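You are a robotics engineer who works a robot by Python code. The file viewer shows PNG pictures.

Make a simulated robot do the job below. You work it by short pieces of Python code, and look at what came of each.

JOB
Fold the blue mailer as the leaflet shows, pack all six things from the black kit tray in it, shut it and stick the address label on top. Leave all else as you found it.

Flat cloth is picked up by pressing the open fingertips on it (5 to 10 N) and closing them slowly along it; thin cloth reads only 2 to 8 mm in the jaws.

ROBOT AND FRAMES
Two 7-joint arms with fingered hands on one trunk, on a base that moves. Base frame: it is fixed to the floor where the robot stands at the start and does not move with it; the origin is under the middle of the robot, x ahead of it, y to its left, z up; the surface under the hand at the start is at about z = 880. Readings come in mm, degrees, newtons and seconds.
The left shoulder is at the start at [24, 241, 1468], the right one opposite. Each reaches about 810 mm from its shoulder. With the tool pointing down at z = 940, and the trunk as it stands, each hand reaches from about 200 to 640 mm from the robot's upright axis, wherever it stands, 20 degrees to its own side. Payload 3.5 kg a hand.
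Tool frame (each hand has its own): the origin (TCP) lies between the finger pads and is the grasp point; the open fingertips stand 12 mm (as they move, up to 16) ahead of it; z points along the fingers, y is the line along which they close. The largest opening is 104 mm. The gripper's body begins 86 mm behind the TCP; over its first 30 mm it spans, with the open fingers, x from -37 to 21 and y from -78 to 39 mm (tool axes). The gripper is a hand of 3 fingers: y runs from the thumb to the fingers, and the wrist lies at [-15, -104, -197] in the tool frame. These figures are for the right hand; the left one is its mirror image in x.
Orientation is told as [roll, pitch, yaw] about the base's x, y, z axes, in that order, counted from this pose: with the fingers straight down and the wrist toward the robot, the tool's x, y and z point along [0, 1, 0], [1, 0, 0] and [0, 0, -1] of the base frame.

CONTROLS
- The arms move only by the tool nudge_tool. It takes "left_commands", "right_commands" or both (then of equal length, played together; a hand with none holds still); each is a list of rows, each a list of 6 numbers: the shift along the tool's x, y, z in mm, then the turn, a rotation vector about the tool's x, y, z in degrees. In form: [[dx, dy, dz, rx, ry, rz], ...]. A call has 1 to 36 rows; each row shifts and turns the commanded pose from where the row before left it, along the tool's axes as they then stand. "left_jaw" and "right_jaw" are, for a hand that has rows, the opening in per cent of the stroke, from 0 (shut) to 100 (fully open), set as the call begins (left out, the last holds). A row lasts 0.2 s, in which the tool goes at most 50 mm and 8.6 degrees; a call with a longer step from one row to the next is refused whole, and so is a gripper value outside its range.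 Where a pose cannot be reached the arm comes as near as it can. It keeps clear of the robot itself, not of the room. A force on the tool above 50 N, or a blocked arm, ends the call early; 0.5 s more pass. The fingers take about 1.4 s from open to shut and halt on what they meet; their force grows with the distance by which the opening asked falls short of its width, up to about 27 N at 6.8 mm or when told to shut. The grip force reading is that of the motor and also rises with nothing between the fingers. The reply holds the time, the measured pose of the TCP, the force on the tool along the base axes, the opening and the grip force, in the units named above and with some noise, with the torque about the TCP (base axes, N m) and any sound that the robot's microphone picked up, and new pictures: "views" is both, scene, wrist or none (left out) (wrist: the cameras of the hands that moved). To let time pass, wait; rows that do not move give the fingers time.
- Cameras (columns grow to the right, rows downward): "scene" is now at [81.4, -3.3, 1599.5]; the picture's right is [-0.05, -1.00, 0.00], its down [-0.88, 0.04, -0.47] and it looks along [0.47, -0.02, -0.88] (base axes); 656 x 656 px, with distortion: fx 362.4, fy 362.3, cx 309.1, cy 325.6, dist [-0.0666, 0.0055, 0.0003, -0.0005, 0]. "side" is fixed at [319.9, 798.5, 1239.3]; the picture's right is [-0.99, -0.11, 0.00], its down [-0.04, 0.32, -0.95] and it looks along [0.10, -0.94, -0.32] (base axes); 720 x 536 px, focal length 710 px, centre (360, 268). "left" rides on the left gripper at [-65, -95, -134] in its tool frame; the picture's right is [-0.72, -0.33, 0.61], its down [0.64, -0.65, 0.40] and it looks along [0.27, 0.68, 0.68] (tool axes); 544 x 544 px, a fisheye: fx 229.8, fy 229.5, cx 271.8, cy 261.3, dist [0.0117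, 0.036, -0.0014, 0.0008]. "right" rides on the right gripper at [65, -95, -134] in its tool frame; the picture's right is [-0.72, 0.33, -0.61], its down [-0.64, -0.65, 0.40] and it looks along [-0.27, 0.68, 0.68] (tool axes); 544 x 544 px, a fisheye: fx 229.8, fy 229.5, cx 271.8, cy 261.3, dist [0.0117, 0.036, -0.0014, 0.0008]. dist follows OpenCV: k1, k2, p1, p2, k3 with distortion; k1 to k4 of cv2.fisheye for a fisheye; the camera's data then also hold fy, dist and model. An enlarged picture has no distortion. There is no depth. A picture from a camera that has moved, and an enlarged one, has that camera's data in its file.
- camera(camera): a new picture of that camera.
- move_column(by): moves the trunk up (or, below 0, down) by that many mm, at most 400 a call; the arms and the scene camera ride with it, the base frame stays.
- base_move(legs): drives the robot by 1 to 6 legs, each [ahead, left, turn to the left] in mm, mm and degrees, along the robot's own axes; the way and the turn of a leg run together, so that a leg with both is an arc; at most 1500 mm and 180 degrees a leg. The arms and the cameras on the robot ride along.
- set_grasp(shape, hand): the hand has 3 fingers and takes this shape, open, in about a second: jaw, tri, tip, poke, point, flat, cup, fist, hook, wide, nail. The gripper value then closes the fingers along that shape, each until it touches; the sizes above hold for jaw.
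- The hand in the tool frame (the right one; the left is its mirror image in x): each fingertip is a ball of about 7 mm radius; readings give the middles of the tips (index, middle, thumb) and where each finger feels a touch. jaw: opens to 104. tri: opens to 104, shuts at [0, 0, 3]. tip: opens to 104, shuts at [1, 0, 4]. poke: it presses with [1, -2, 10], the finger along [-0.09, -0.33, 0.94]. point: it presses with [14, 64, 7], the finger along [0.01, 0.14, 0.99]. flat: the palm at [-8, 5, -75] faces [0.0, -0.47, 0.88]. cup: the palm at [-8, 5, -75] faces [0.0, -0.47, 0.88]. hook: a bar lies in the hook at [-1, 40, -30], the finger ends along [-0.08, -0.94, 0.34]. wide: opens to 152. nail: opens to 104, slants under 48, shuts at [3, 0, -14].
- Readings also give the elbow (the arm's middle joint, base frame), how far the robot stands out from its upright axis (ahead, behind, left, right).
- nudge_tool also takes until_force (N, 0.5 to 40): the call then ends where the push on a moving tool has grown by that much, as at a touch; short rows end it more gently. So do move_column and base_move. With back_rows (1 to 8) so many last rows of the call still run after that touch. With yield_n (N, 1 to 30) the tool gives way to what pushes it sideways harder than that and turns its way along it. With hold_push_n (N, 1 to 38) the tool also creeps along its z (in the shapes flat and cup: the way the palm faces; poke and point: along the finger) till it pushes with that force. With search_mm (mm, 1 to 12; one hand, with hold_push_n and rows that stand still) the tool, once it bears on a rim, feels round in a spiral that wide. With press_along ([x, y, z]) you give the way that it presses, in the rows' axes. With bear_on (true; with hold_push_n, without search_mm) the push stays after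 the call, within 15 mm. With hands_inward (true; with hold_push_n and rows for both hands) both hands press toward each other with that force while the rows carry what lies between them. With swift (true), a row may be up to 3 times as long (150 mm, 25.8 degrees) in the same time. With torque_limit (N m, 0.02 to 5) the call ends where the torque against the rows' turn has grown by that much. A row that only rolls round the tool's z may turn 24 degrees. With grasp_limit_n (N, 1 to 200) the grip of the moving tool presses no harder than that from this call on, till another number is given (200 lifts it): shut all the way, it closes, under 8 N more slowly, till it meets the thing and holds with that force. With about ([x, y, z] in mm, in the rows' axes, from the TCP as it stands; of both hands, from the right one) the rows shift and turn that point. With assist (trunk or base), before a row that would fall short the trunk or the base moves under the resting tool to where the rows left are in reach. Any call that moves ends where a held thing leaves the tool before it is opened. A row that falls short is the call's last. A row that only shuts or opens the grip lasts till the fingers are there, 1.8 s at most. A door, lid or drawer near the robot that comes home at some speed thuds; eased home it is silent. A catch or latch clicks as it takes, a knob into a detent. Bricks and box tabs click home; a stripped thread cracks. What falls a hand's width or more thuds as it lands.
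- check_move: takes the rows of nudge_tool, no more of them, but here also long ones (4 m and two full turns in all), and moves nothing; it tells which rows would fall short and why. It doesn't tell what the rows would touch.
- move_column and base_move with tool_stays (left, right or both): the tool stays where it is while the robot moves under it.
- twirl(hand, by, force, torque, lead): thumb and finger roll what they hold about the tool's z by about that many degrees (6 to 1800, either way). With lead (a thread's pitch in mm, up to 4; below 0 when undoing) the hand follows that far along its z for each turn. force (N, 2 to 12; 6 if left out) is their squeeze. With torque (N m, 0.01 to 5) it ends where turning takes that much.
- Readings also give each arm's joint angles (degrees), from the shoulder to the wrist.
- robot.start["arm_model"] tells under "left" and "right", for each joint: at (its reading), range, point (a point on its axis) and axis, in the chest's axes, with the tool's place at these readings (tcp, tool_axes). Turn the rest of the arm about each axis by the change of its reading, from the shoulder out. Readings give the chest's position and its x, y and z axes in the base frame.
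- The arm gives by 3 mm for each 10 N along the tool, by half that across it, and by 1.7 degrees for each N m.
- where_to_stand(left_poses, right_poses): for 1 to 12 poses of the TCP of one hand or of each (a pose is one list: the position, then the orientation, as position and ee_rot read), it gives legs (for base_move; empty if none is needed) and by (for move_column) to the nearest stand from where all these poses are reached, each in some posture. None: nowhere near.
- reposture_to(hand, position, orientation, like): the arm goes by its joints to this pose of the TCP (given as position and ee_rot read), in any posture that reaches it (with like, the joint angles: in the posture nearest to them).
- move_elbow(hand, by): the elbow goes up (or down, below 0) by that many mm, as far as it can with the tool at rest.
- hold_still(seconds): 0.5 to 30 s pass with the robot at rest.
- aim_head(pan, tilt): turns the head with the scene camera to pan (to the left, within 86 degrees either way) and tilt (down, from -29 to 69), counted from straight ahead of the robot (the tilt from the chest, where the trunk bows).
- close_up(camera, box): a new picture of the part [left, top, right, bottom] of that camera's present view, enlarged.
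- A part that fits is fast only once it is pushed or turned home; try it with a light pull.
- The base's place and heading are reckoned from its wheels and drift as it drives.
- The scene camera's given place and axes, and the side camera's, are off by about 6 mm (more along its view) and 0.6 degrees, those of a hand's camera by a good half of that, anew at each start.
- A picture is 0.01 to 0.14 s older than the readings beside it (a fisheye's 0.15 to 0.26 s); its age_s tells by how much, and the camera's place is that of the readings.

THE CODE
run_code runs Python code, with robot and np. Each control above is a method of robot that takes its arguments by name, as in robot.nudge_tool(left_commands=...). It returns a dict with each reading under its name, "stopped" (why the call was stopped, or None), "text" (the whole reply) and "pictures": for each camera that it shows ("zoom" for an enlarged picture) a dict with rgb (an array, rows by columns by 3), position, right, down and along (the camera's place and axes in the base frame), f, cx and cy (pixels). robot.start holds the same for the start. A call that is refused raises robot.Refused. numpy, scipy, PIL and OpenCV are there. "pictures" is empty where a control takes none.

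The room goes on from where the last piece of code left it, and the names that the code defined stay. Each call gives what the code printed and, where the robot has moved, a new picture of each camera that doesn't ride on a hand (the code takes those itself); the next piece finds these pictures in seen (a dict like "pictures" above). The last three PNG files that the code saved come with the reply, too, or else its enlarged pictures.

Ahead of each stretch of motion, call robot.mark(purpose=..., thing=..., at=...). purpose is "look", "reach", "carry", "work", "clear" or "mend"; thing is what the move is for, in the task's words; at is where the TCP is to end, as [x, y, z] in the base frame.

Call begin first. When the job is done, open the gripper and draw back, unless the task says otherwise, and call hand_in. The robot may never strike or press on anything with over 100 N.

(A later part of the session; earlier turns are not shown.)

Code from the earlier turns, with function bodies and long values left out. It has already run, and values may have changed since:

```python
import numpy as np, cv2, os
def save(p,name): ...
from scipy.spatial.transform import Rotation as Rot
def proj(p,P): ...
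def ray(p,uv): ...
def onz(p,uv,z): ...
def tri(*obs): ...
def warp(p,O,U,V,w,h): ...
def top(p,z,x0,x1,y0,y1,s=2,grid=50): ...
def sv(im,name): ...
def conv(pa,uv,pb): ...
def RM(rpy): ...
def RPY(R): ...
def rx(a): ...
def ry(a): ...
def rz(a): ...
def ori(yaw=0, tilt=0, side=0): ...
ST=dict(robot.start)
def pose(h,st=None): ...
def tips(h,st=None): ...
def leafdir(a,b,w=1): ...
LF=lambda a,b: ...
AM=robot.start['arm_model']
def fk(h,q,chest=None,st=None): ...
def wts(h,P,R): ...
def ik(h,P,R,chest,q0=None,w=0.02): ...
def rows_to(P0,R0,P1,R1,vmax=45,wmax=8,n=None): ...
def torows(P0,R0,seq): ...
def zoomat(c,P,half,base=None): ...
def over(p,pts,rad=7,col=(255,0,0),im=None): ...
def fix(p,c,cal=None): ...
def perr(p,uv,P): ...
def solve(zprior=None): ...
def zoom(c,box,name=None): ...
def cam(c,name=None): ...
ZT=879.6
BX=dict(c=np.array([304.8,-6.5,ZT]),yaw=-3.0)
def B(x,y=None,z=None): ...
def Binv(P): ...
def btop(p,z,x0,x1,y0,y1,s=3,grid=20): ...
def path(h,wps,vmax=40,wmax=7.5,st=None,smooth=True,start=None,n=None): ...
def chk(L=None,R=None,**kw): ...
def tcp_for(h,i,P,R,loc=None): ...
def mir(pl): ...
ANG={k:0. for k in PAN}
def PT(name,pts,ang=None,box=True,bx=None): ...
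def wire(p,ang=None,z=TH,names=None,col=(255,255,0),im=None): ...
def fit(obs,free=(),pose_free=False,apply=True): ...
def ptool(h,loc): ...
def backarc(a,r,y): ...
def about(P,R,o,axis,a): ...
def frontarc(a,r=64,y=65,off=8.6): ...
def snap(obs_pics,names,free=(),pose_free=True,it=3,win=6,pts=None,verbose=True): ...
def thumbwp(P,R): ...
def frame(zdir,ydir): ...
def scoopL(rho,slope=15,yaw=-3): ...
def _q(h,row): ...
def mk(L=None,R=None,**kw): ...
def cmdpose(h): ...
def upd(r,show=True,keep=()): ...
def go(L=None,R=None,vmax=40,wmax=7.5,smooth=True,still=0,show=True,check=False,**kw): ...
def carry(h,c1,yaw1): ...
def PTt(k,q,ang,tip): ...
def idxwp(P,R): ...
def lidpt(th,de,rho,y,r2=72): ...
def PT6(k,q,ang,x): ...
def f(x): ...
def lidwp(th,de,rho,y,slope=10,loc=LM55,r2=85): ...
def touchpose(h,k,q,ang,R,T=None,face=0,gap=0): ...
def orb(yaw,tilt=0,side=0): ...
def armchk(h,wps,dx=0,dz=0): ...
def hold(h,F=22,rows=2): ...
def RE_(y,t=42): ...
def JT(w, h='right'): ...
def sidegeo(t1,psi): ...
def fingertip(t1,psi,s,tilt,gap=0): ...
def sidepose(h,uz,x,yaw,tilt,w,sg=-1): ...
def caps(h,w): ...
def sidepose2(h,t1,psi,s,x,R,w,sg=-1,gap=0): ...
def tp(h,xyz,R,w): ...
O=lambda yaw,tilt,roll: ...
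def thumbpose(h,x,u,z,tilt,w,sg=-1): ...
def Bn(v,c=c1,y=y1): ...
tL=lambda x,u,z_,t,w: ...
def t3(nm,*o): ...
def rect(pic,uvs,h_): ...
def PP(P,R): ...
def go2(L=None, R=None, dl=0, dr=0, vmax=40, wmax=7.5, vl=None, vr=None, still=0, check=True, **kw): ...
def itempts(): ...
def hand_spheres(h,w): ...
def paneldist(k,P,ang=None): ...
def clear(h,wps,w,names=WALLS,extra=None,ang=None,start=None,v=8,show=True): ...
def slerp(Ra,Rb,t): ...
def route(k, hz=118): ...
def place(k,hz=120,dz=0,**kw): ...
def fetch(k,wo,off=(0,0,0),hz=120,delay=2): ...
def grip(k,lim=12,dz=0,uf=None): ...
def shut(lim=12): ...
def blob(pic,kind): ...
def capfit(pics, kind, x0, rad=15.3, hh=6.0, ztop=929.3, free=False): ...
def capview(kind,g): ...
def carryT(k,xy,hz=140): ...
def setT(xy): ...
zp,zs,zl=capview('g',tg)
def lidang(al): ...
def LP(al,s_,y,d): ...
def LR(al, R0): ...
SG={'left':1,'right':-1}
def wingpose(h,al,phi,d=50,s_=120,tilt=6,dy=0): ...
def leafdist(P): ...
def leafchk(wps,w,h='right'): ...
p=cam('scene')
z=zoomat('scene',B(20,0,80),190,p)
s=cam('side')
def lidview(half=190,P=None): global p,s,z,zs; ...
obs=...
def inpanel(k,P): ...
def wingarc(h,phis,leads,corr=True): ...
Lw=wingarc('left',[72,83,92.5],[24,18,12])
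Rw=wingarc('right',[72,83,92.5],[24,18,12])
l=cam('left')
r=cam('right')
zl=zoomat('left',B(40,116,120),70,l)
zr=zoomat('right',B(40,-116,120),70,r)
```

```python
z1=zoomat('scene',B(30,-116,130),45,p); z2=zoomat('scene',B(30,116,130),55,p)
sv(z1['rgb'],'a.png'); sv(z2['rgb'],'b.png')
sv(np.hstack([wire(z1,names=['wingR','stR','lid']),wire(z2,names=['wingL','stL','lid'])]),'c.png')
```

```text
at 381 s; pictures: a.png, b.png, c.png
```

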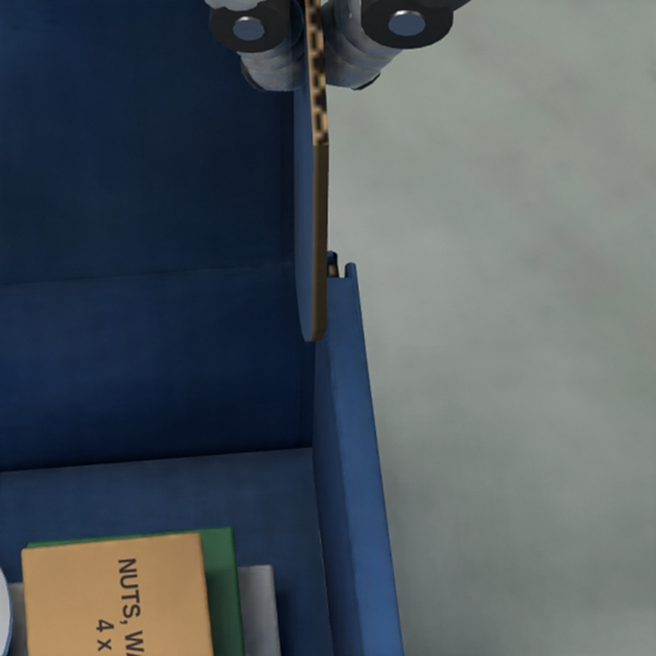

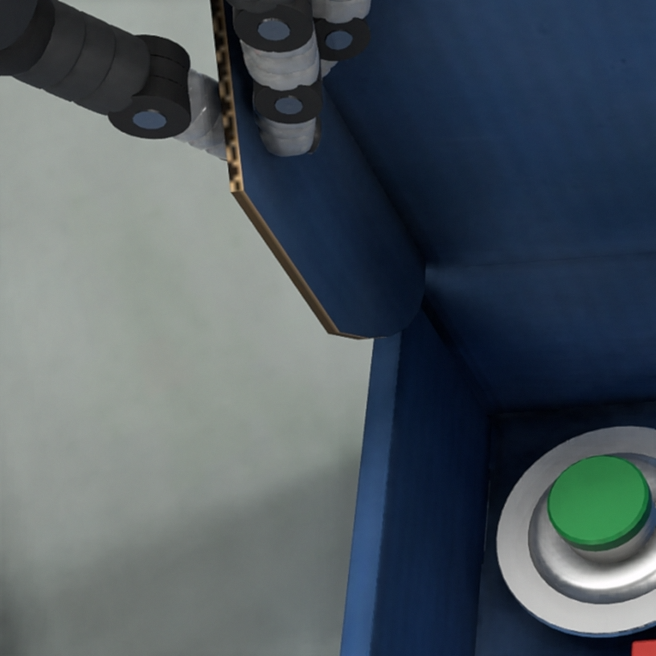

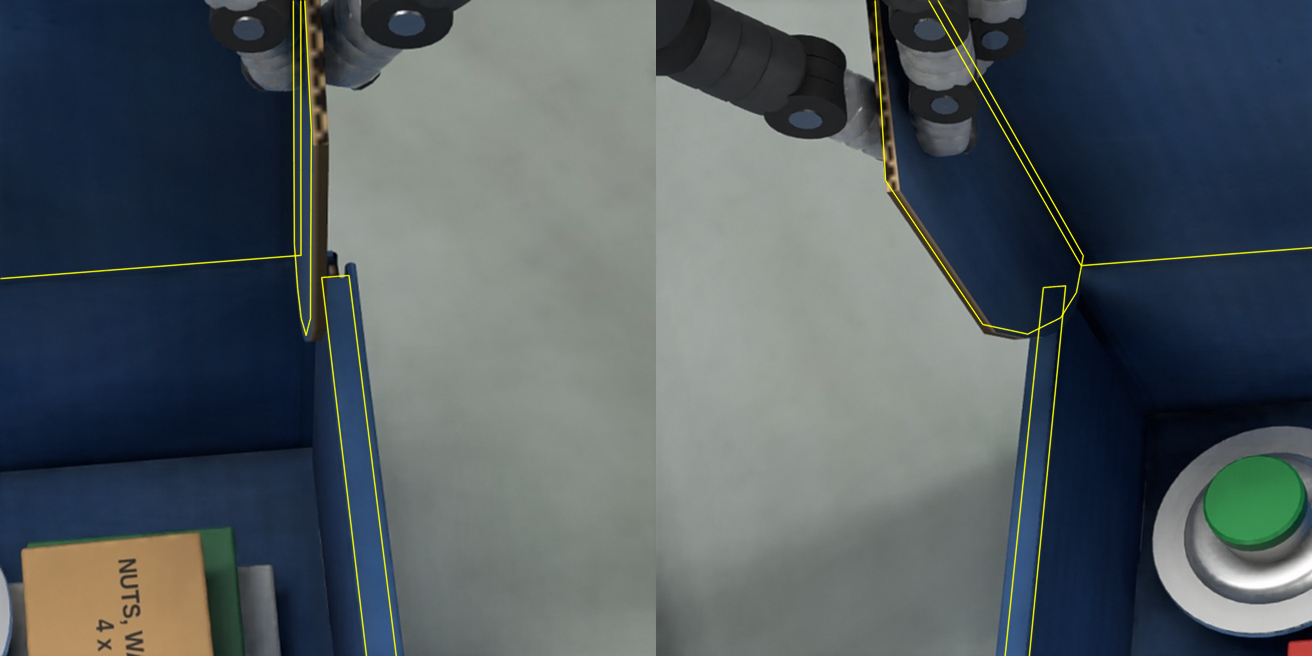

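```python
ANG.update(wingL=94,wingR=92)
def lidarc(h,als,sink=0):
    Pc,Rc=cmdpose(h); o=PT('lid',[159.3,0,1.4]); ax=-(B(0,1,0)-B(0,0,0)); a0=180-ANG['back']-ANG['lid']; out=[]
    for i,a in enumerate(als):
        P,R=about(Pc,Rc,o,ax,a0-a); out.append((P-[0,0,sink*min(1,(i+1)/2)],R))
    return out
als=[84,76,68,60]
Lw=lidarc('left',als,.8); Rw=lidarc('right',als,.8)
print([Binv(x[0]).round(1) for x in Lw]); chk(L=lidarc('left',als+[52,45]),R=lidarc('right',als+[52,45]),vmax=12)
robot.mark(purpose='work',thing='lid of the mailer',at=Lw[-1][0].tolist())
go(L=Lw,R=Rw,vmax=10,wmax=4.5,check=True,still=1)
ANG['lid']=lidang(60); lidview(150,B(0,0,90)); print(ST['left_moment'],ST['right_moment'])
sv(wire(z),'a.png')
l=cam('left'); r=cam('right')
zl=zoomat('left',B(40,116,90),70,l); zr=zoomat('right',B(40,-116,90),70,r)
sv(np.hstack([zl['rgb'],zr['rgb']]),'b.png'); sv(wire(zs),'c.png')
```

```text
[array([ 35.2, 110.3, 195.4]), array([ 19.4, 110.3, 186.8]), array([  5. , 110.3, 176.4]), array([ -7.8, 110.3, 164.1])]
10 rows; every row is in reach
left fingertips at the last pose, as now bent (base frame): [[366.0, 68.0, 1012.0], [377.0, 64.0, 1025.0], [372.0, 78.0, 1012.0]]
right fingertips at the last pose, as now bent (base frame): [[285.0, -130.0, 1014.0], [295.0, -133.0, 1027.0], [283.0, -142.0, 1014.0]]
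t 383.2 stopped: None
  L [ 384.3   63.7 1044.1] [  28.8  -15.1 -103.8] F [-0.7  2.7  0.1] w 2.3 g 27.6 elb [ 289.  488. 1278.]
  R [ 302.9 -136.9 1048.2] [-28.5 -14.8  59. ] F [-3.2 -0.9  4.5] w 1.6 g 26.6 elb [  -7. -444. 1168.]
   ['left_touch: [[-4.8, -2.2, 1.9], [11.6, 1.5, 1.6], [-0.9, -4.8, 2.2]]', 'right_touch: [[4.3, -4.8, 3.1], [-11.9, -0.6, 1.3], [2.0, -7.3, 1.8]]']
left tips [[-13.9, 106.6, 159.1], [0.7, 106.9, 169.8], [-9.7, 117.6, 159.9]]
right tips [[-10.6, -106.0, 163.5], [2.8, -105.1, 173.5], [-10.3, -117.1, 164.2]]
[0.03, -0.02, -0.01] [-0.03, 0.04, -0.02]
at 383 s; pictures: scene, side, a.png, b.png, c.png
```

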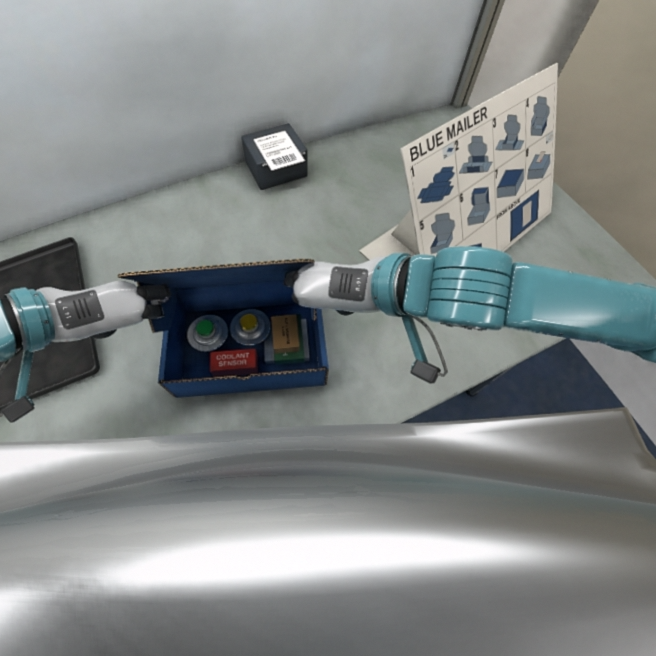

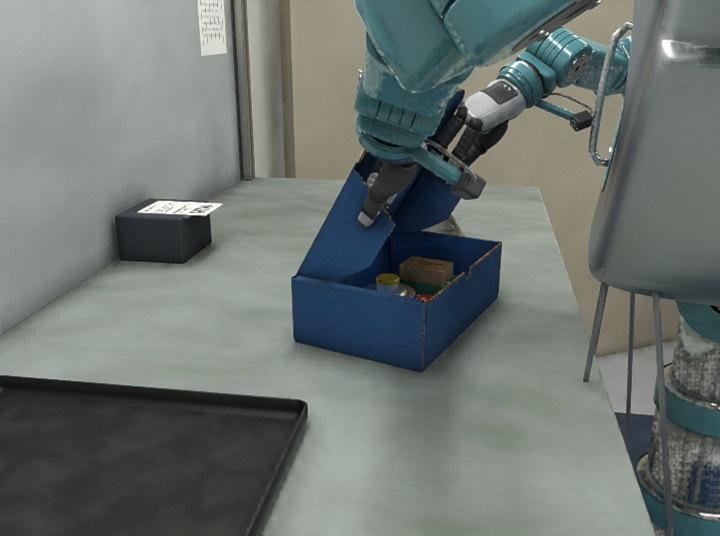

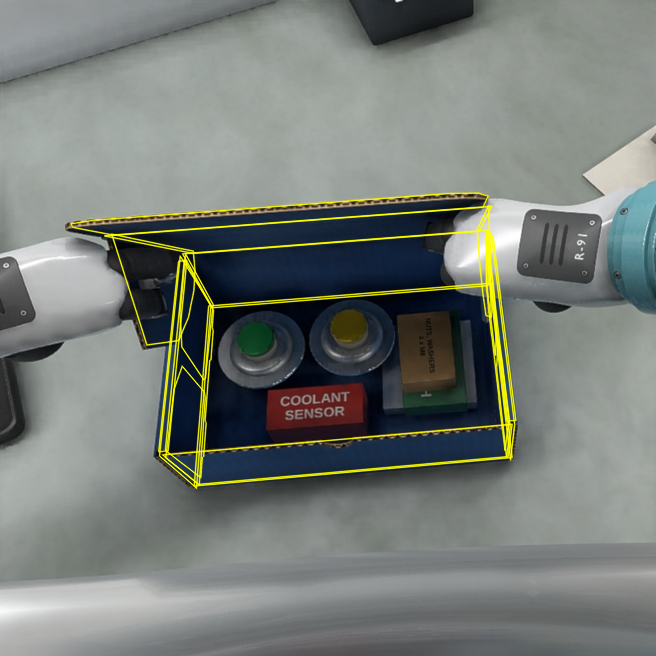

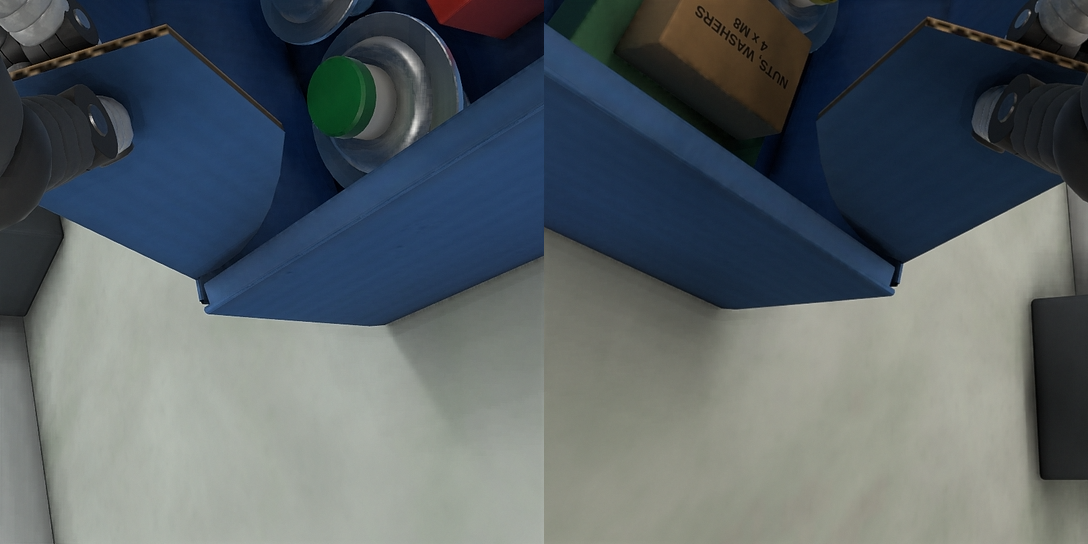

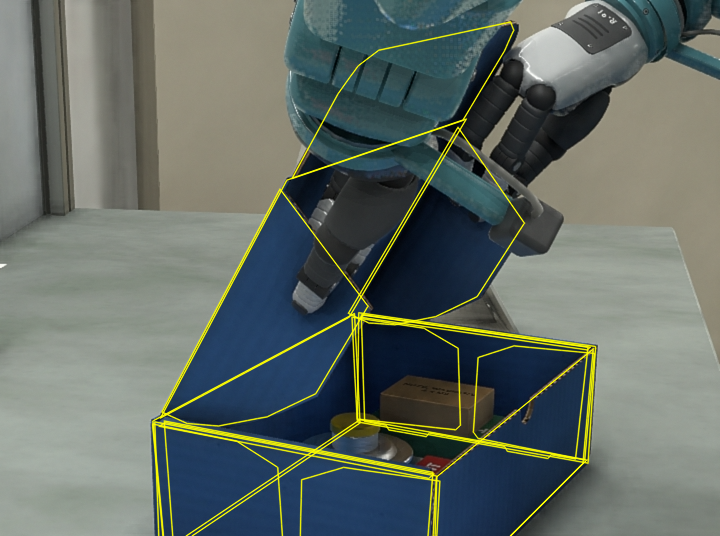

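```python
for als in ([53,45,38],[53,47,42],[52,45]):
    Lw=lidarc('left',als); Rw=lidarc('right',als); t=robot.check_move(**mk(Lw,Rw,vmax=10,wmax=4.5))['text']
    print(als,t.split('\n')[0])
    if 'every row' in t: break
for h,w in (('left',Lw),('right',Rw)): clear(h,w[-1:],20,start=w[-1],ang={'lid':lidang(als[-1])},names=['lid','tuck','front','stL','stR','outL','outR'])
robot.mark(purpose='work',thing='lid of the mailer',at=Lw[-1][0].tolist())
go(L=Lw,R=Rw,vmax=10,wmax=4.5,still=1)
ANG['lid']=lidang(als[-1]); lidview(150,B(0,0,90)); print(ST['left_moment'],ST['right_moment'])
sv(wire(z),'a.png'); sv(wire(zs),'c.png')
l=cam('left'); r=cam('right')
zl=zoomat('left',B(20,116,90),80,l); zr=zoomat('right',B(20,-116,90),80,r)
sv(np.hstack([zl['rgb'],zr['rgb']]),'b.png')
```

```text
[53, 45, 38] every row is in reach
{'lid': (10.5, [-33.0, 110.0, 123.0], [11.0, 37.0, -38.0]), 'tuck': (9.5, [-33.0, 110.0, 123.0], [3.0, 12.0, -92.0])}
{'lid': (8.3, [-31.0, -108.0, 125.0], [-11.0, 37.0, -38.0]), 'tuck': (6.9, [-31.0, -108.0, 125.0], [-3.0, 12.0, -92.0])}
t 385.0 stopped: None
  L [ 363.4   72.1 1001. ] [  51.6  -16.9 -110.4] F [0.6 1.3 1.6] w 2.6 g 26.5 elb [ 188.  500. 1197.]
  R [ 279.7 -128.2 1005.6] [-51.7 -16.7  65.6] F [-1.6 -1.8  1.1] w 1.6 g 27.3 elb [ -90. -407. 1114.]
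   ['left_touch: [[-4.5, -2.3, 2.3], [11.8, 0.5, 1.8], [-0.2, -3.9, 1.9]]', 'right_touch: [[4.8, -3.6, 2.1], [-12.0, -1.2, 0.4], [1.7, -6.4, 1.8]]']
left tips [[-32.4, 106.2, 116.3], [-23.1, 106.6, 130.6], [-31.3, 117.8, 117.5]]
right tips [[-33.2, -106.9, 120.4], [-25.3, -105.7, 134.6], [-33.2, -118.0, 121.2]]
[0.03, -0.05, 0.0] [0.0, 0.03, -0.03]
at 385 s; pictures: scene, side, a.png, c.png, b.png
```

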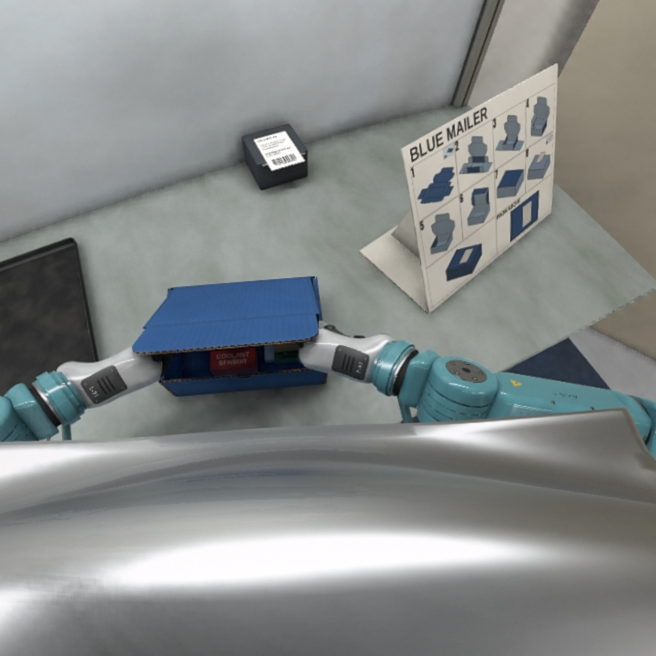

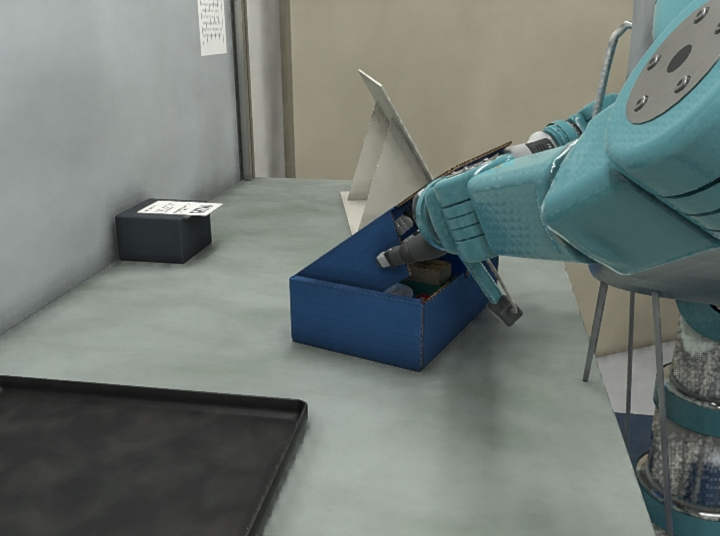

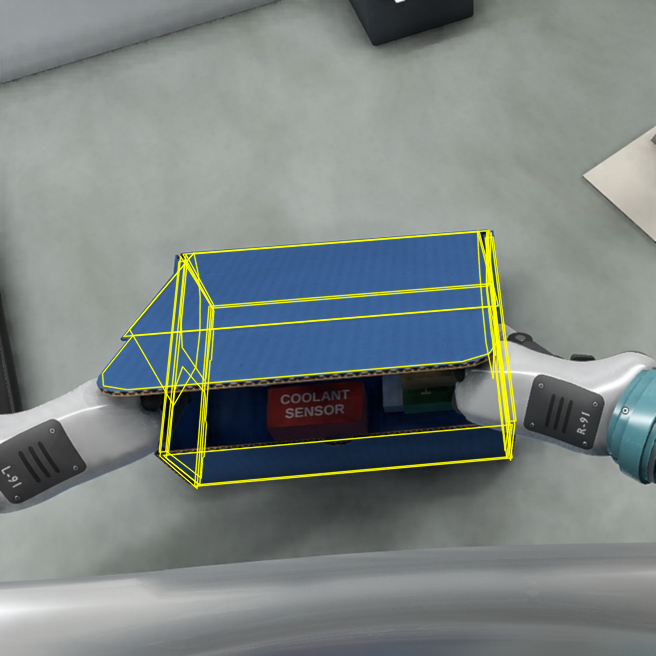

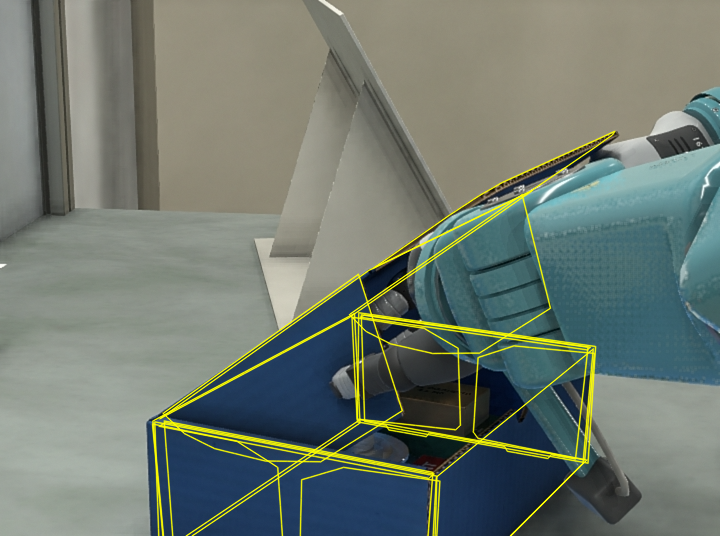

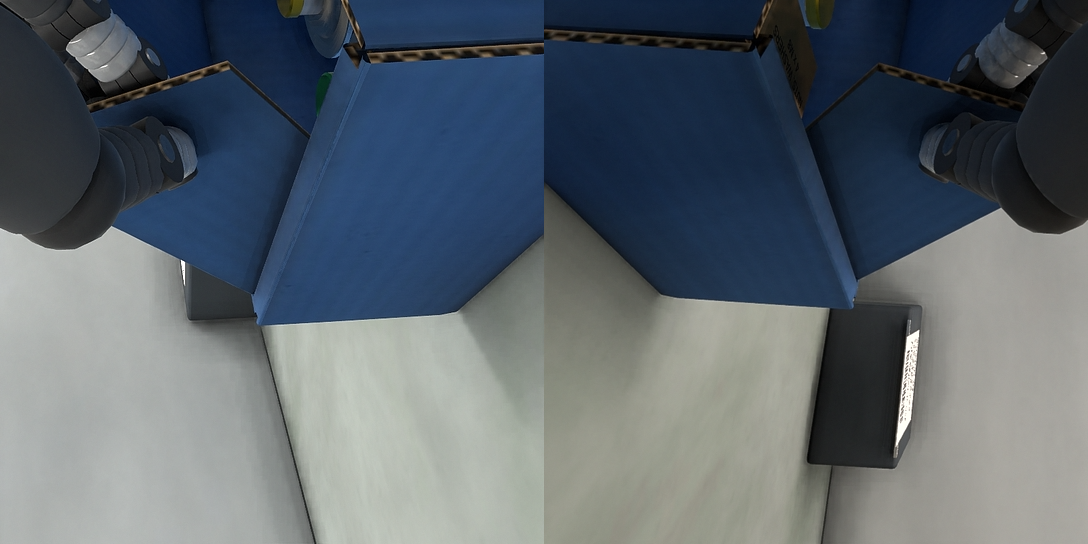

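```python
LZ=zoomat('scene',[720,-275,945],42,p); sv(LZ['rgb'],'a.png')
LS=zoom('side',[105,180,235,277]); sv(LS['rgb'],'b.png')
LH=zoomat('right',[720,-275,930],35,r); sv(LH['rgb'],'c.png')
```

```text
at 385 s; pictures: a.png, b.png, c.png
```

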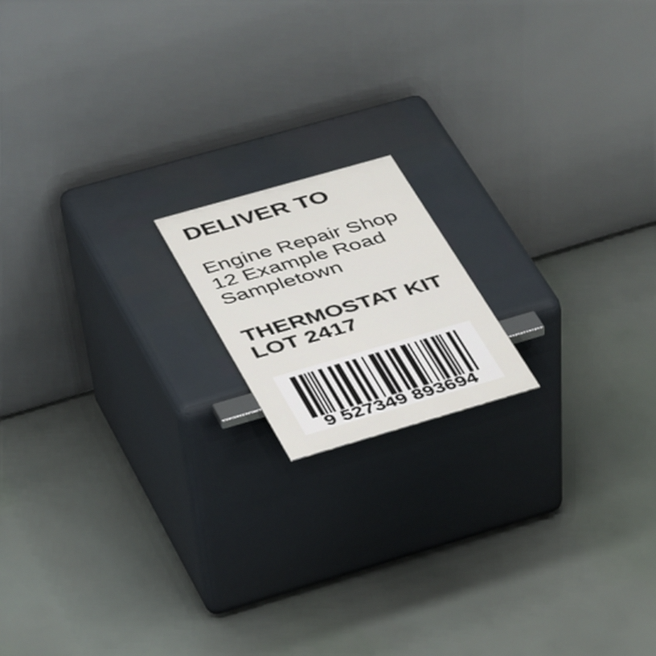

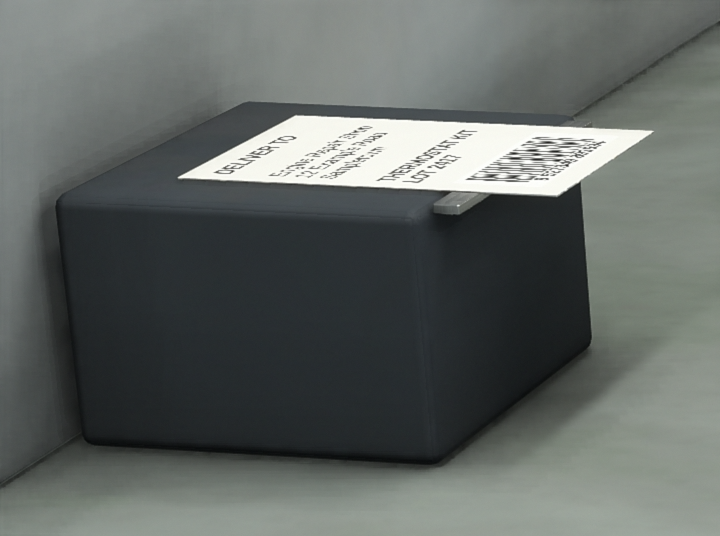

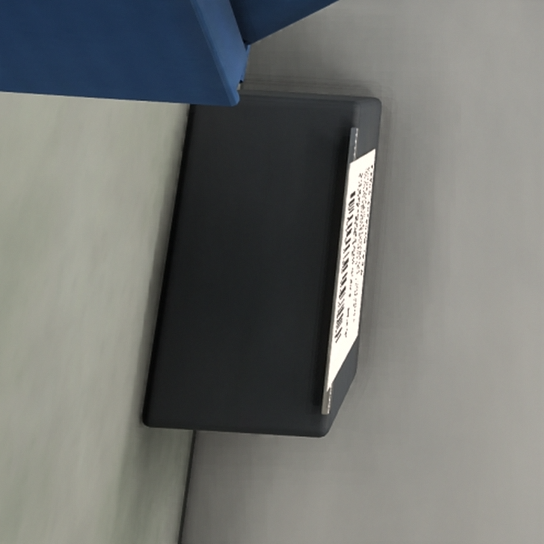

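```python
LB_=[t3('near-left',(LZ,(291,461)),(LS,(556,196))),t3('near-right',(LZ,(540,387)),(LS,(654,131))),t3('far-right',(LZ,(391,155)),(LS,(294,115))),t3('far-left',(LZ,(154,218)),(LS,(178,179)))]
bar=[t3('bar near-left',(LZ,(221,421)),(LS,(456,208))),t3('bar far-left',(LZ,(213,403)),(LS,(434,206)))]
t3('block top near-left',(LZ,(182,410)),(LS,(418,214))); t3('block foot near-left',(LZ,(215,613)),(LS,(440,462)))
print(np.linalg.norm(LB_[0]-LB_[1]),np.linalg.norm(LB_[0]-LB_[3]),np.degrees(np.arctan2(*(LB_[3]-LB_[0]+LB_[2]-LB_[1])[[1,0]])))
```

```text
near-left [ 666.8 -236.5  954.6] h 75.0 [0.5, 0.5]
near-right [ 661.1 -311.8  955. ] h 75.4 [0.5, 0.5]
far-right [ 774.8 -320.1  954.9] h 75.3 [0.7, 0.7]
far-left [ 780.1 -244.7  954.9] h 75.3 [0.0, 0.0]
bar near-left [ 692.3 -226.5  953.3] h 73.7 [0.4, 0.4]
bar far-left [ 699.1 -227.3  953.7] h 74.1 [0.0, 0.0]
block top near-left [ 700.5 -218.3  953.8] h 74.2 [0.0, 0.0]
block foot near-left [ 700.6 -219.1  881.4] h 1.8 [0.1, 0.1]
75.5512917061942 113.55525665396492 -4.148707507512773
at 385 s; pictures: none, as the robot has not moved
```

```python
def withdraw(h):
    Pc,Rc=cmdpose(h); sg=SG[h]; sdir=LP(38,1,0,0)-LP(38,0,0,0); yb=B(0,sg,0)-B(0,0,0); dd=LP(38,0,0,1)-LP(38,0,0,0)
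    return [(Pc+sdir*16+yb*3+dd*2,Rc),(Pc+sdir*36+yb*8+dd*4,Rc),(Pc+sdir*42+yb*45+dd*4,Rc),(Pc+sdir*40+yb*72+dd*3,Rc)]
Lw=withdraw('left'); Rw=withdraw('right')
ANG.update(wingL=89,wingR=89)
clear('left',Lw,18,names=['lid','tuck','wingL','front','stL'],v=3); clear('right',Rw,18,names=['lid','tuck','wingR','front','stR'],v=3)
print([Binv(x[0]).round() for x in Rw]); chk(L=Lw,R=Rw,vmax=15)
```

```text
{'lid': (11.1, [-35.0, 111.0, 124.0], [11.0, 34.0, -32.0]), 'tuck': (10.1, [-35.0, 111.0, 124.0], [3.0, 12.0, -92.0]), 'wingL': (3.5, [-53.0, 114.0, 135.0], [11.0, 14.0, 3.0])}
{'lid': (8.9, [-34.0, -109.0, 126.0], [-11.0, 34.0, -32.0]), 'tuck': (7.4, [-34.0, -109.0, 126.0], [-3.0, 12.0, -92.0]), 'wingR': (2.1, [-34.0, -109.0, 126.0], [0.0, -18.0, 3.0])}
[array([ -45., -111.,  133.]), array([ -62., -116.,  144.]), array([ -67., -153.,  147.]), array([ -65., -180.,  147.])]
8 rows; every row is in reach
left fingertips at the last pose, as now bent (base frame): [[358.0, 149.0, 1019.0], [368.0, 146.0, 1034.0], [365.0, 159.0, 1021.0]]
right fingertips at the last pose, as now bent (base frame): [[222.0, -182.0, 1020.0], [232.0, -185.0, 1036.0], [220.0, -193.0, 1022.0]]
at 385 s; pictures: scene, side
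```

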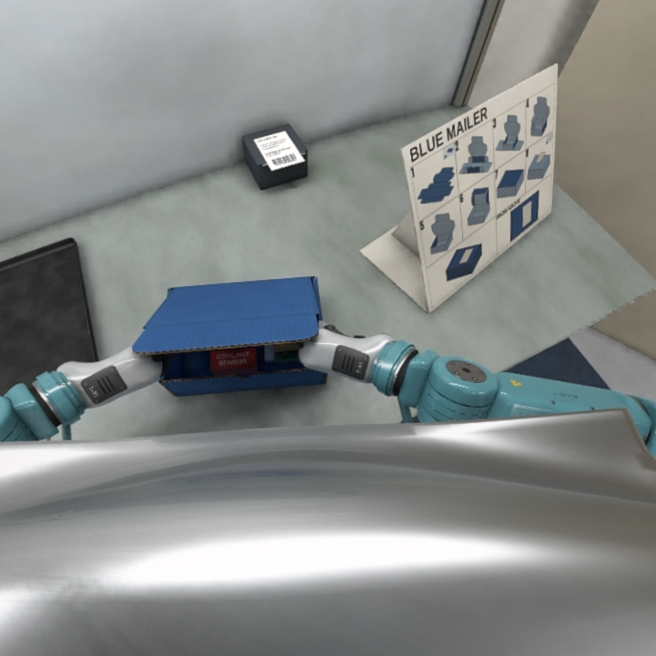

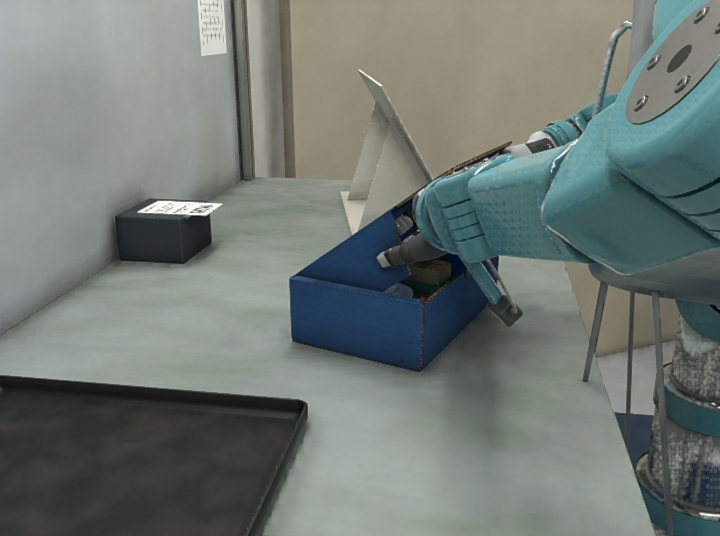

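```python
robot.mark(purpose='clear',thing='wings of the lid',at=Lw[-1][0].tolist())
go2(L=Lw,R=Rw,dl=3,dr=3,vmax=17,left_jaw=18,right_jaw=18)
lidview(150,B(0,0,90))
sv(z['rgb'],'a.png'); sv(zs['rgb'],'c.png')
l=cam('left'); r=cam('right'); sv(np.hstack([l['rgb'],r['rgb']]),'b.png')
```

```text
t 388.4 stopped: None
  L [ 360.4  152.  1025. ] [  51.5  -17.1 -110.3] F [-0.8 -0.2  0.1] w 19.0 g 0.0 elb [ 106.  527. 1241.]
  R [ 221.5 -183.7 1027.6] [-51.6 -16.7  65.7] F [0.3 0.3 0. ] w 20.5 g 0.1 elb [-160. -444. 1178.]
   []
left tips [[-65.7, 165.0, 143.7], [-55.0, 169.2, 156.3], [-64.1, 198.3, 138.1]]
right tips [[-66.4, -164.2, 145.5], [-55.0, -168.2, 159.1], [-64.0, -196.7, 140.9]]
at 388 s; pictures: scene, side, a.png, c.png, b.png
```

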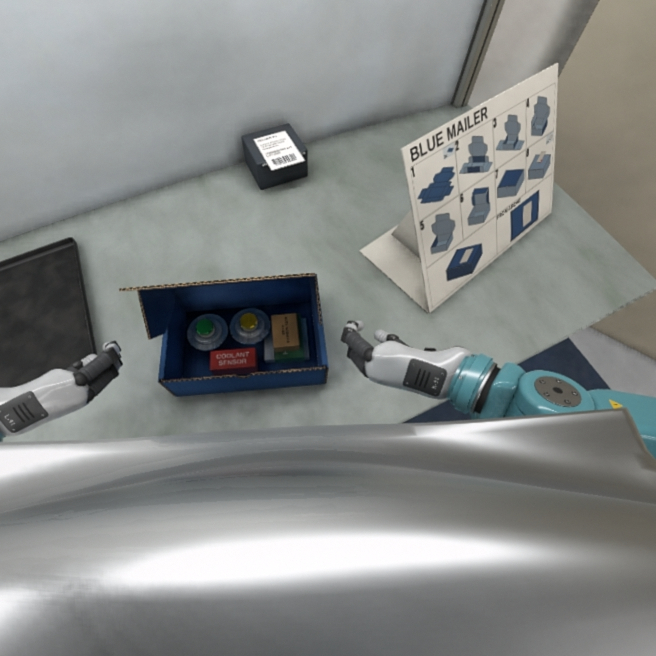

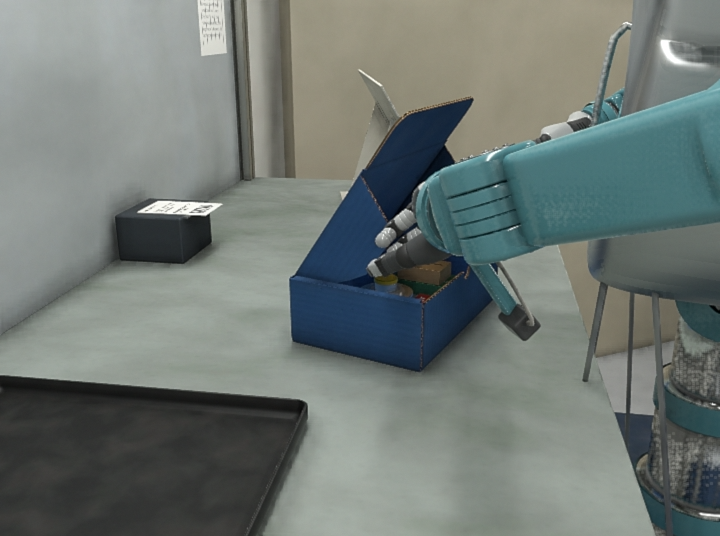

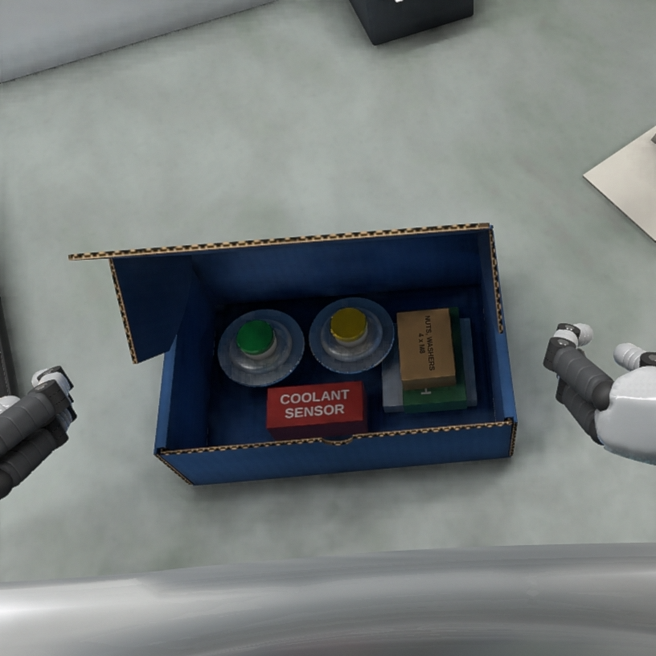

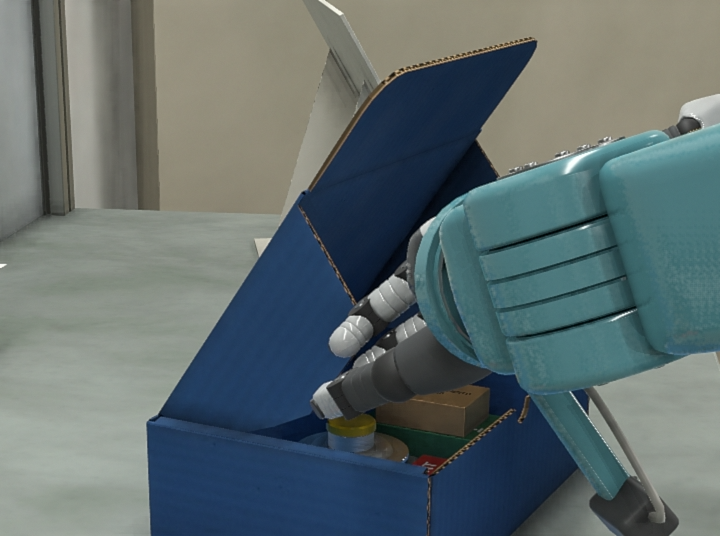

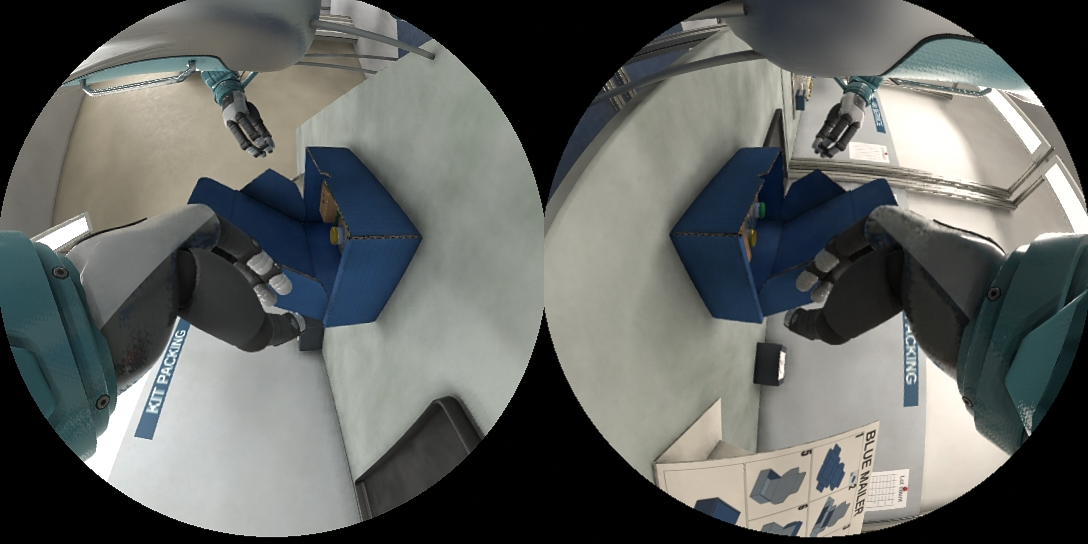

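```python
ANG['lid']=lidang(55)
obs=[(zs,(303,193),'lid',(318.3,114.3,1.4)),(zs,(482,130),'lid',(318.3,-114.3,1.4)),(zs,(430,475),'front',(-158.3,122,1.4)),(z,(158,453),'front',(-158.3,122,1.4)),(z,(515,419),'front',(-158.3,-122,1.4)),(z,(193,484),'floor',(-82.7,126,0)),(z,(513,457),'floor',(-82.7,-126,0)),(z,(134,362),'wingL',(287.3,184,1.4)),(z,(501,332),'wingR',(287.3,-184,1.4))]
fit(obs,free=['lid','wingL','wingR'],pose_free=True)
snap([z,zs,s],['lid','tuck','front','outL','wingL'],free=['lid','tuck'],win=3)
sv(wire(z),'a.png'); sv(wire(zs),'b.png'); al1=180-ANG['back']-ANG['lid']; print(al1)
def keypose(al,th,lead=0,d=47,y=97,dip=0):
    a={'lid':lidang(al),'tuck':th}; G=PT('tuck',[318.3+d,y,1.4],a); yb=B(0,1,0)-B(0,0,0)
    a2={'lid':lidang(al),'tuck':th+lead}; n=PT('tuck',[340,0,0],a2)-PT('tuck',[340,0,1],a2)
    R=frame(-yb,n)@rx(dip); return G-R@[0,-2,0],R
KT=[keypose(al1-(al1-50)*min(1,t/40),t,ld) for t,ld in ((0,0),(8,16),(22,25),(42,27),(62,25),(80,20))]
for P,R in KT: print(Binv(P).round(),RPY(R).round(),'wrist',Binv(P+R@[15,-104,-197]).round(),'cam',Binv(P+R@[-65,-95,-134]).round())
K0=keypose(al1,ANG['tuck'],0,y=140)
armchk('left',[K0]+KT)
clear('left',KT[-1:],0,start=KT[-1],ang={'lid':lidang(50),'tuck':80},names=['wingL','lid','outL','front'])
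chk(L=[K0]+KT,vmax=30)
```

```text
{'lid': 39.3, 'wingL': 84.6, 'wingR': 88.2} [354.3 -43.2 879.6] -22.64 res [1.9 2.3 0.9 3.2 3.2 0.9 0.3 0.1 0.5]
snap 164 {'lid': 40.1, 'tuck': -4.2} [354.5 -43.3 879.6] -22.42 med res 0.25
53.67527389220802
[-34.  97. 246.] [-90. -36. -22.] wrist [-109.  294.  173.] cam [-149.  231.  242.]
[-42.  97. 241.] [-90. -61. -22.] wrist [-79. 294. 143.] cam [-145.  231.  189.]
[-53.  97. 229.] [-90. -85. -22.] wrist [-46. 294. 124.] cam [-125.  231.  140.]
[-63.  97. 209.] [ 90. -71. 158.] wrist [-15. 294. 116.] cam [-94. 231.  98.]
[-63.  97. 193.] [ 90. -53. 158.] wrist [ 12. 294. 119.] cam [-58. 231.  78.]
[-58.  97. 179.] [ 90. -40. 158.] wrist [ 31. 294. 123.] cam [-27. 231.  68.]
   [ 379.   98. 1128.] [-65. 116.   0. 116.  65.  78.  57.] 27.5 elb [ 360.  429. 1357.]
   [ 360.   59. 1126.] [-65. 124.   0. 122.  72.  78.  46.] 42.5 elb [ 382.  396. 1371.]
   [ 353.   62. 1121.] [-65. 127.   0. 117.  63.  86.  29.] 63.6 elb [ 389.  383. 1376.]
   [ 343.   67. 1109.] [-65. 131.   0. 113.  53.  92.   9.] 78.9 elb [ 397.  364. 1382.]
   [ 333.   70. 1089.] [-65. 136.   0. 109.  44.  94. -13.] 88.1 elb [ 406.  340. 1390.]
   [ 333.   70. 1072.] [-65. 141.   0. 106.  38.  93. -29.] 89.8 elb [ 412.  317. 1396.]
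   [ 338.   69. 1058.] [-65. 144.   0. 104.  34.  91. -41.] 89.7 elb [ 415.  300. 1400.]
{'wingL': (3.5, [-58.0, 97.0, 179.0], [0.0, -21.0, -32.0])}
36 rows; every row is in reach
left fingertips at the last pose, as now bent (base frame): [[321.0, 70.0, 1064.0], [332.0, 66.0, 1077.0], [349.0, 60.0, 1047.0]]
at 388 s; pictures: scene, side, a.png, b.png
```

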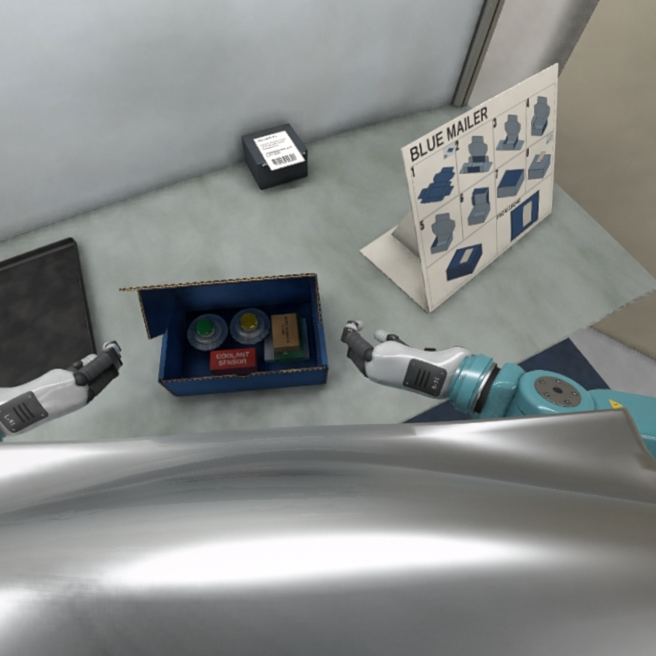

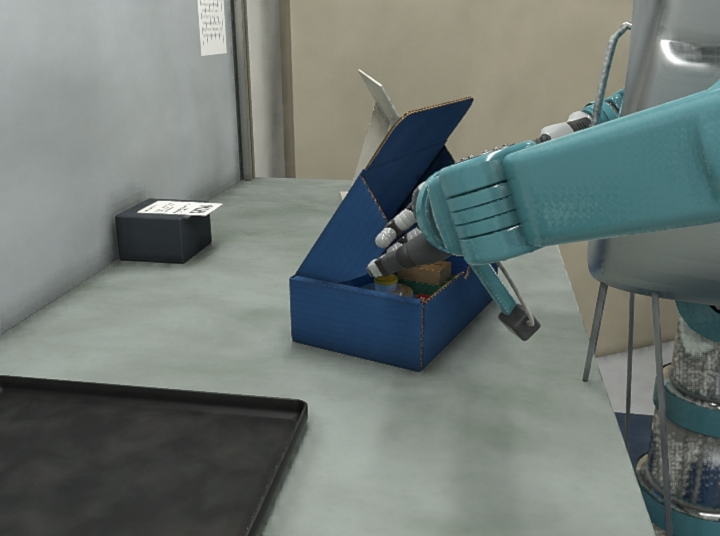

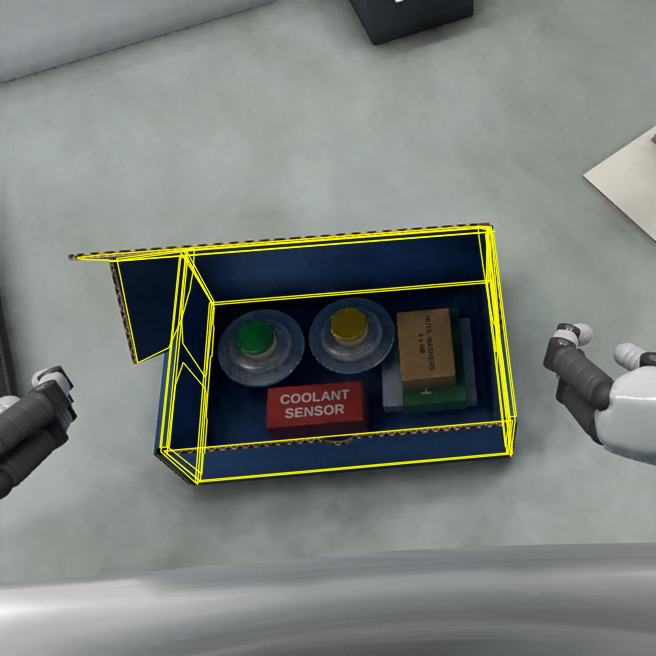

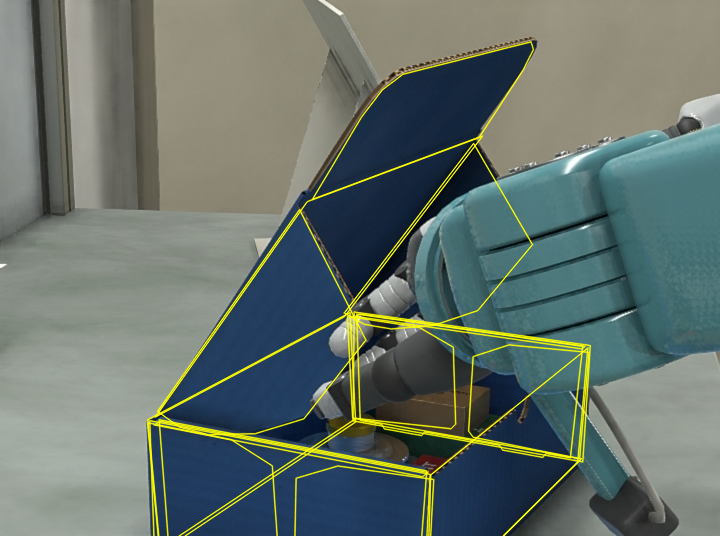

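```python
ANG.update(lid=39.0,tuck=-0.5,wingL=87,wingR=88); BX.update(c=np.array([353.6,-43.0,ZT]),yaw=-22.5); al1=180-ANG['back']-ANG['lid']
print(ST['left_joint angles'],ST['right_joint angles'],AM['left']['range'])
def follow(h,wps,every=4,start=None,q0=None):
    ch=np.array(ST['chest position'])
    for i,(P,R) in enumerate(path(h,wps,start=start or cmdpose(h),vmax=20,wmax=6)):
        q0,e,pts=ik(h,P,R,ch,q0,w=0.05)
        if i%every==0: print('  ',Binv(P).round(),q0.round(),round(e,1),'elb',pts[3].round(),'wr',pts[5].round())
    print('  ',Binv(P).round(),q0.round(),round(e,1),'elb',pts[3].round(),'wr',pts[5].round()); return q0
KT=[keypose(al1-(al1-50)*min(1,t/40),t,ld) for t,ld in ((0,0),(8,16),(22,25),(42,27),(62,25),(80,20))]
K0=keypose(al1,0,0,y=140)
follow('left',[K0]+KT)
```

```text
[-62.5, 55.3, 19.5, 135.2, -38.7, 15.5, 24.1] [7.7, 63.6, -62.9, 142.6, -32.7, -25.9, 14.8] [[-66.0, 170.0], [-23.0, 147.0], [-147.0, 147.0], [2.0, 144.0], [-164.0, 164.0], [-115.0, 115.0], [-172.0, 172.0]]
   [-67. 184. 153.] [-64.  57.  23. 135. -35.  18.  28.] 0.0 elb [ 115.  528. 1247.] wr [ 284.  338. 1130.]
   [-59. 184. 185.] [-65.  63.  31. 130. -22.  29.  44.] 0.0 elb [ 145.  532. 1263.] wr [ 327.  353. 1149.]
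   [-52. 181. 210.] [-61.  68.  30. 124.  -9.  38.  55.] 0.0 elb [ 174.  529. 1268.] wr [ 362.  360. 1148.]
   [-46. 174. 229.] [-53.  73.  20. 118.   5.  46.  63.] 0.0 elb [ 205.  523. 1268.] wr [ 385.  358. 1132.]
   [-40. 162. 242.] [-34.  74.  -2. 113.  13.  52.  73.] 0.0 elb [ 223.  512. 1250.] wr [ 394.  345. 1103.]
   [-34. 147. 248.] [-20.  67. -15. 109.  15.  53.  88.] 0.0 elb [ 220.  496. 1207.] wr [ 389.  321. 1069.]
   [-31.  97. 249.] [-13.  59. -23. 113.  13.  46.  91.] 0.0 elb [ 214.  475. 1168.] wr [ 367.  270. 1055.]
   [-38.  97. 244.] [ -7.  52. -24. 104.   4.  61.  82.] 0.0 elb [ 214.  450. 1137.] wr [ 390.  260. 1028.]
   [-48.  97. 235.] [ -2.  46. -24.  95.  -4.  76.  71.] 0.0 elb [ 221.  423. 1114.] wr [ 415.  250. 1009.]
   [-60.  97. 219.] [  3.  41. -24.  87. -12.  90.  59.] 0.0 elb [ 232.  398. 1100.] wr [439. 240. 998.]
   [-63.  97. 200.] [  9.  37. -23.  80. -22. 103.  44.] 0.0 elb [ 248.  373. 1092.] wr [467. 228. 996.]
   [-58.  97. 179.] [ 15.  34. -23.  75. -33. 112.  28.] 0.0 elb [ 266.  351. 1090.] wr [ 495.  217. 1003.]
   [-58.  97. 179.] [ 15.  34. -23.  75. -33. 112.  28.] 0.0 elb [ 266.  351. 1090.] wr [ 495.  217. 1003.]
at 388 s; pictures: none, as the robot has not moved
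```

```python
Pc,Rc=cmdpose('left'); K1=keypose(al1,-.5,0,y=96,d=46); K0=keypose(al1,-.5,0,y=138,d=46)
Lw=[(B(-58,178,205),slerp(Rc,K0[1],.5)),(B(-38,160,243),slerp(Rc,K0[1],.92)),K0,K1]
clear('left',Lw,28,names=['lid','tuck','wingL'],v=4)
robot.mark(purpose='reach',thing='tuck flap of the lid',at=K1[0].tolist())
go2(L=Lw[:3],vmax=30,wmax=8,left_jaw=28,still=1)
print(inpanel('tuck',tips('left')))
l=cam('left'); zl=zoomat('left',K1[0],70,l); sv(wire(zl,names=['tuck','lid','wingL'],z=0),'a.png')
p=cam('scene'); z=zoomat('scene',K1[0],60,p); sv(over(z,tips('left'),im=wire(z,names=['tuck','lid','wingL'],z=1.4)),'b.png')
```

```text
{'tuck': (10.7, [-27.0, 114.0, 248.0], [0.0, -23.0, 3.0])}
t 392.4 stopped: None
  L [ 378.4   94.7 1128.1] [-90.2 -34.5 -22.6] F [-0.3  0.1 -0.6] w 29.1 g 0.0 elb [ 204.  486. 1180.]
  R [ 221.4 -183.3 1027.7] [-51.6 -16.7  65.7] F [ 0.3 -0.7 -0.4] w 20.5 g 0.1 elb [-158. -448. 1179.]
   []
[[370.9 133.1 -23.1]
 [354.5 132.3 -24.5]
 [364.6 134.1  19. ]]
at 392 s; pictures: scene, side, a.png, b.png
```

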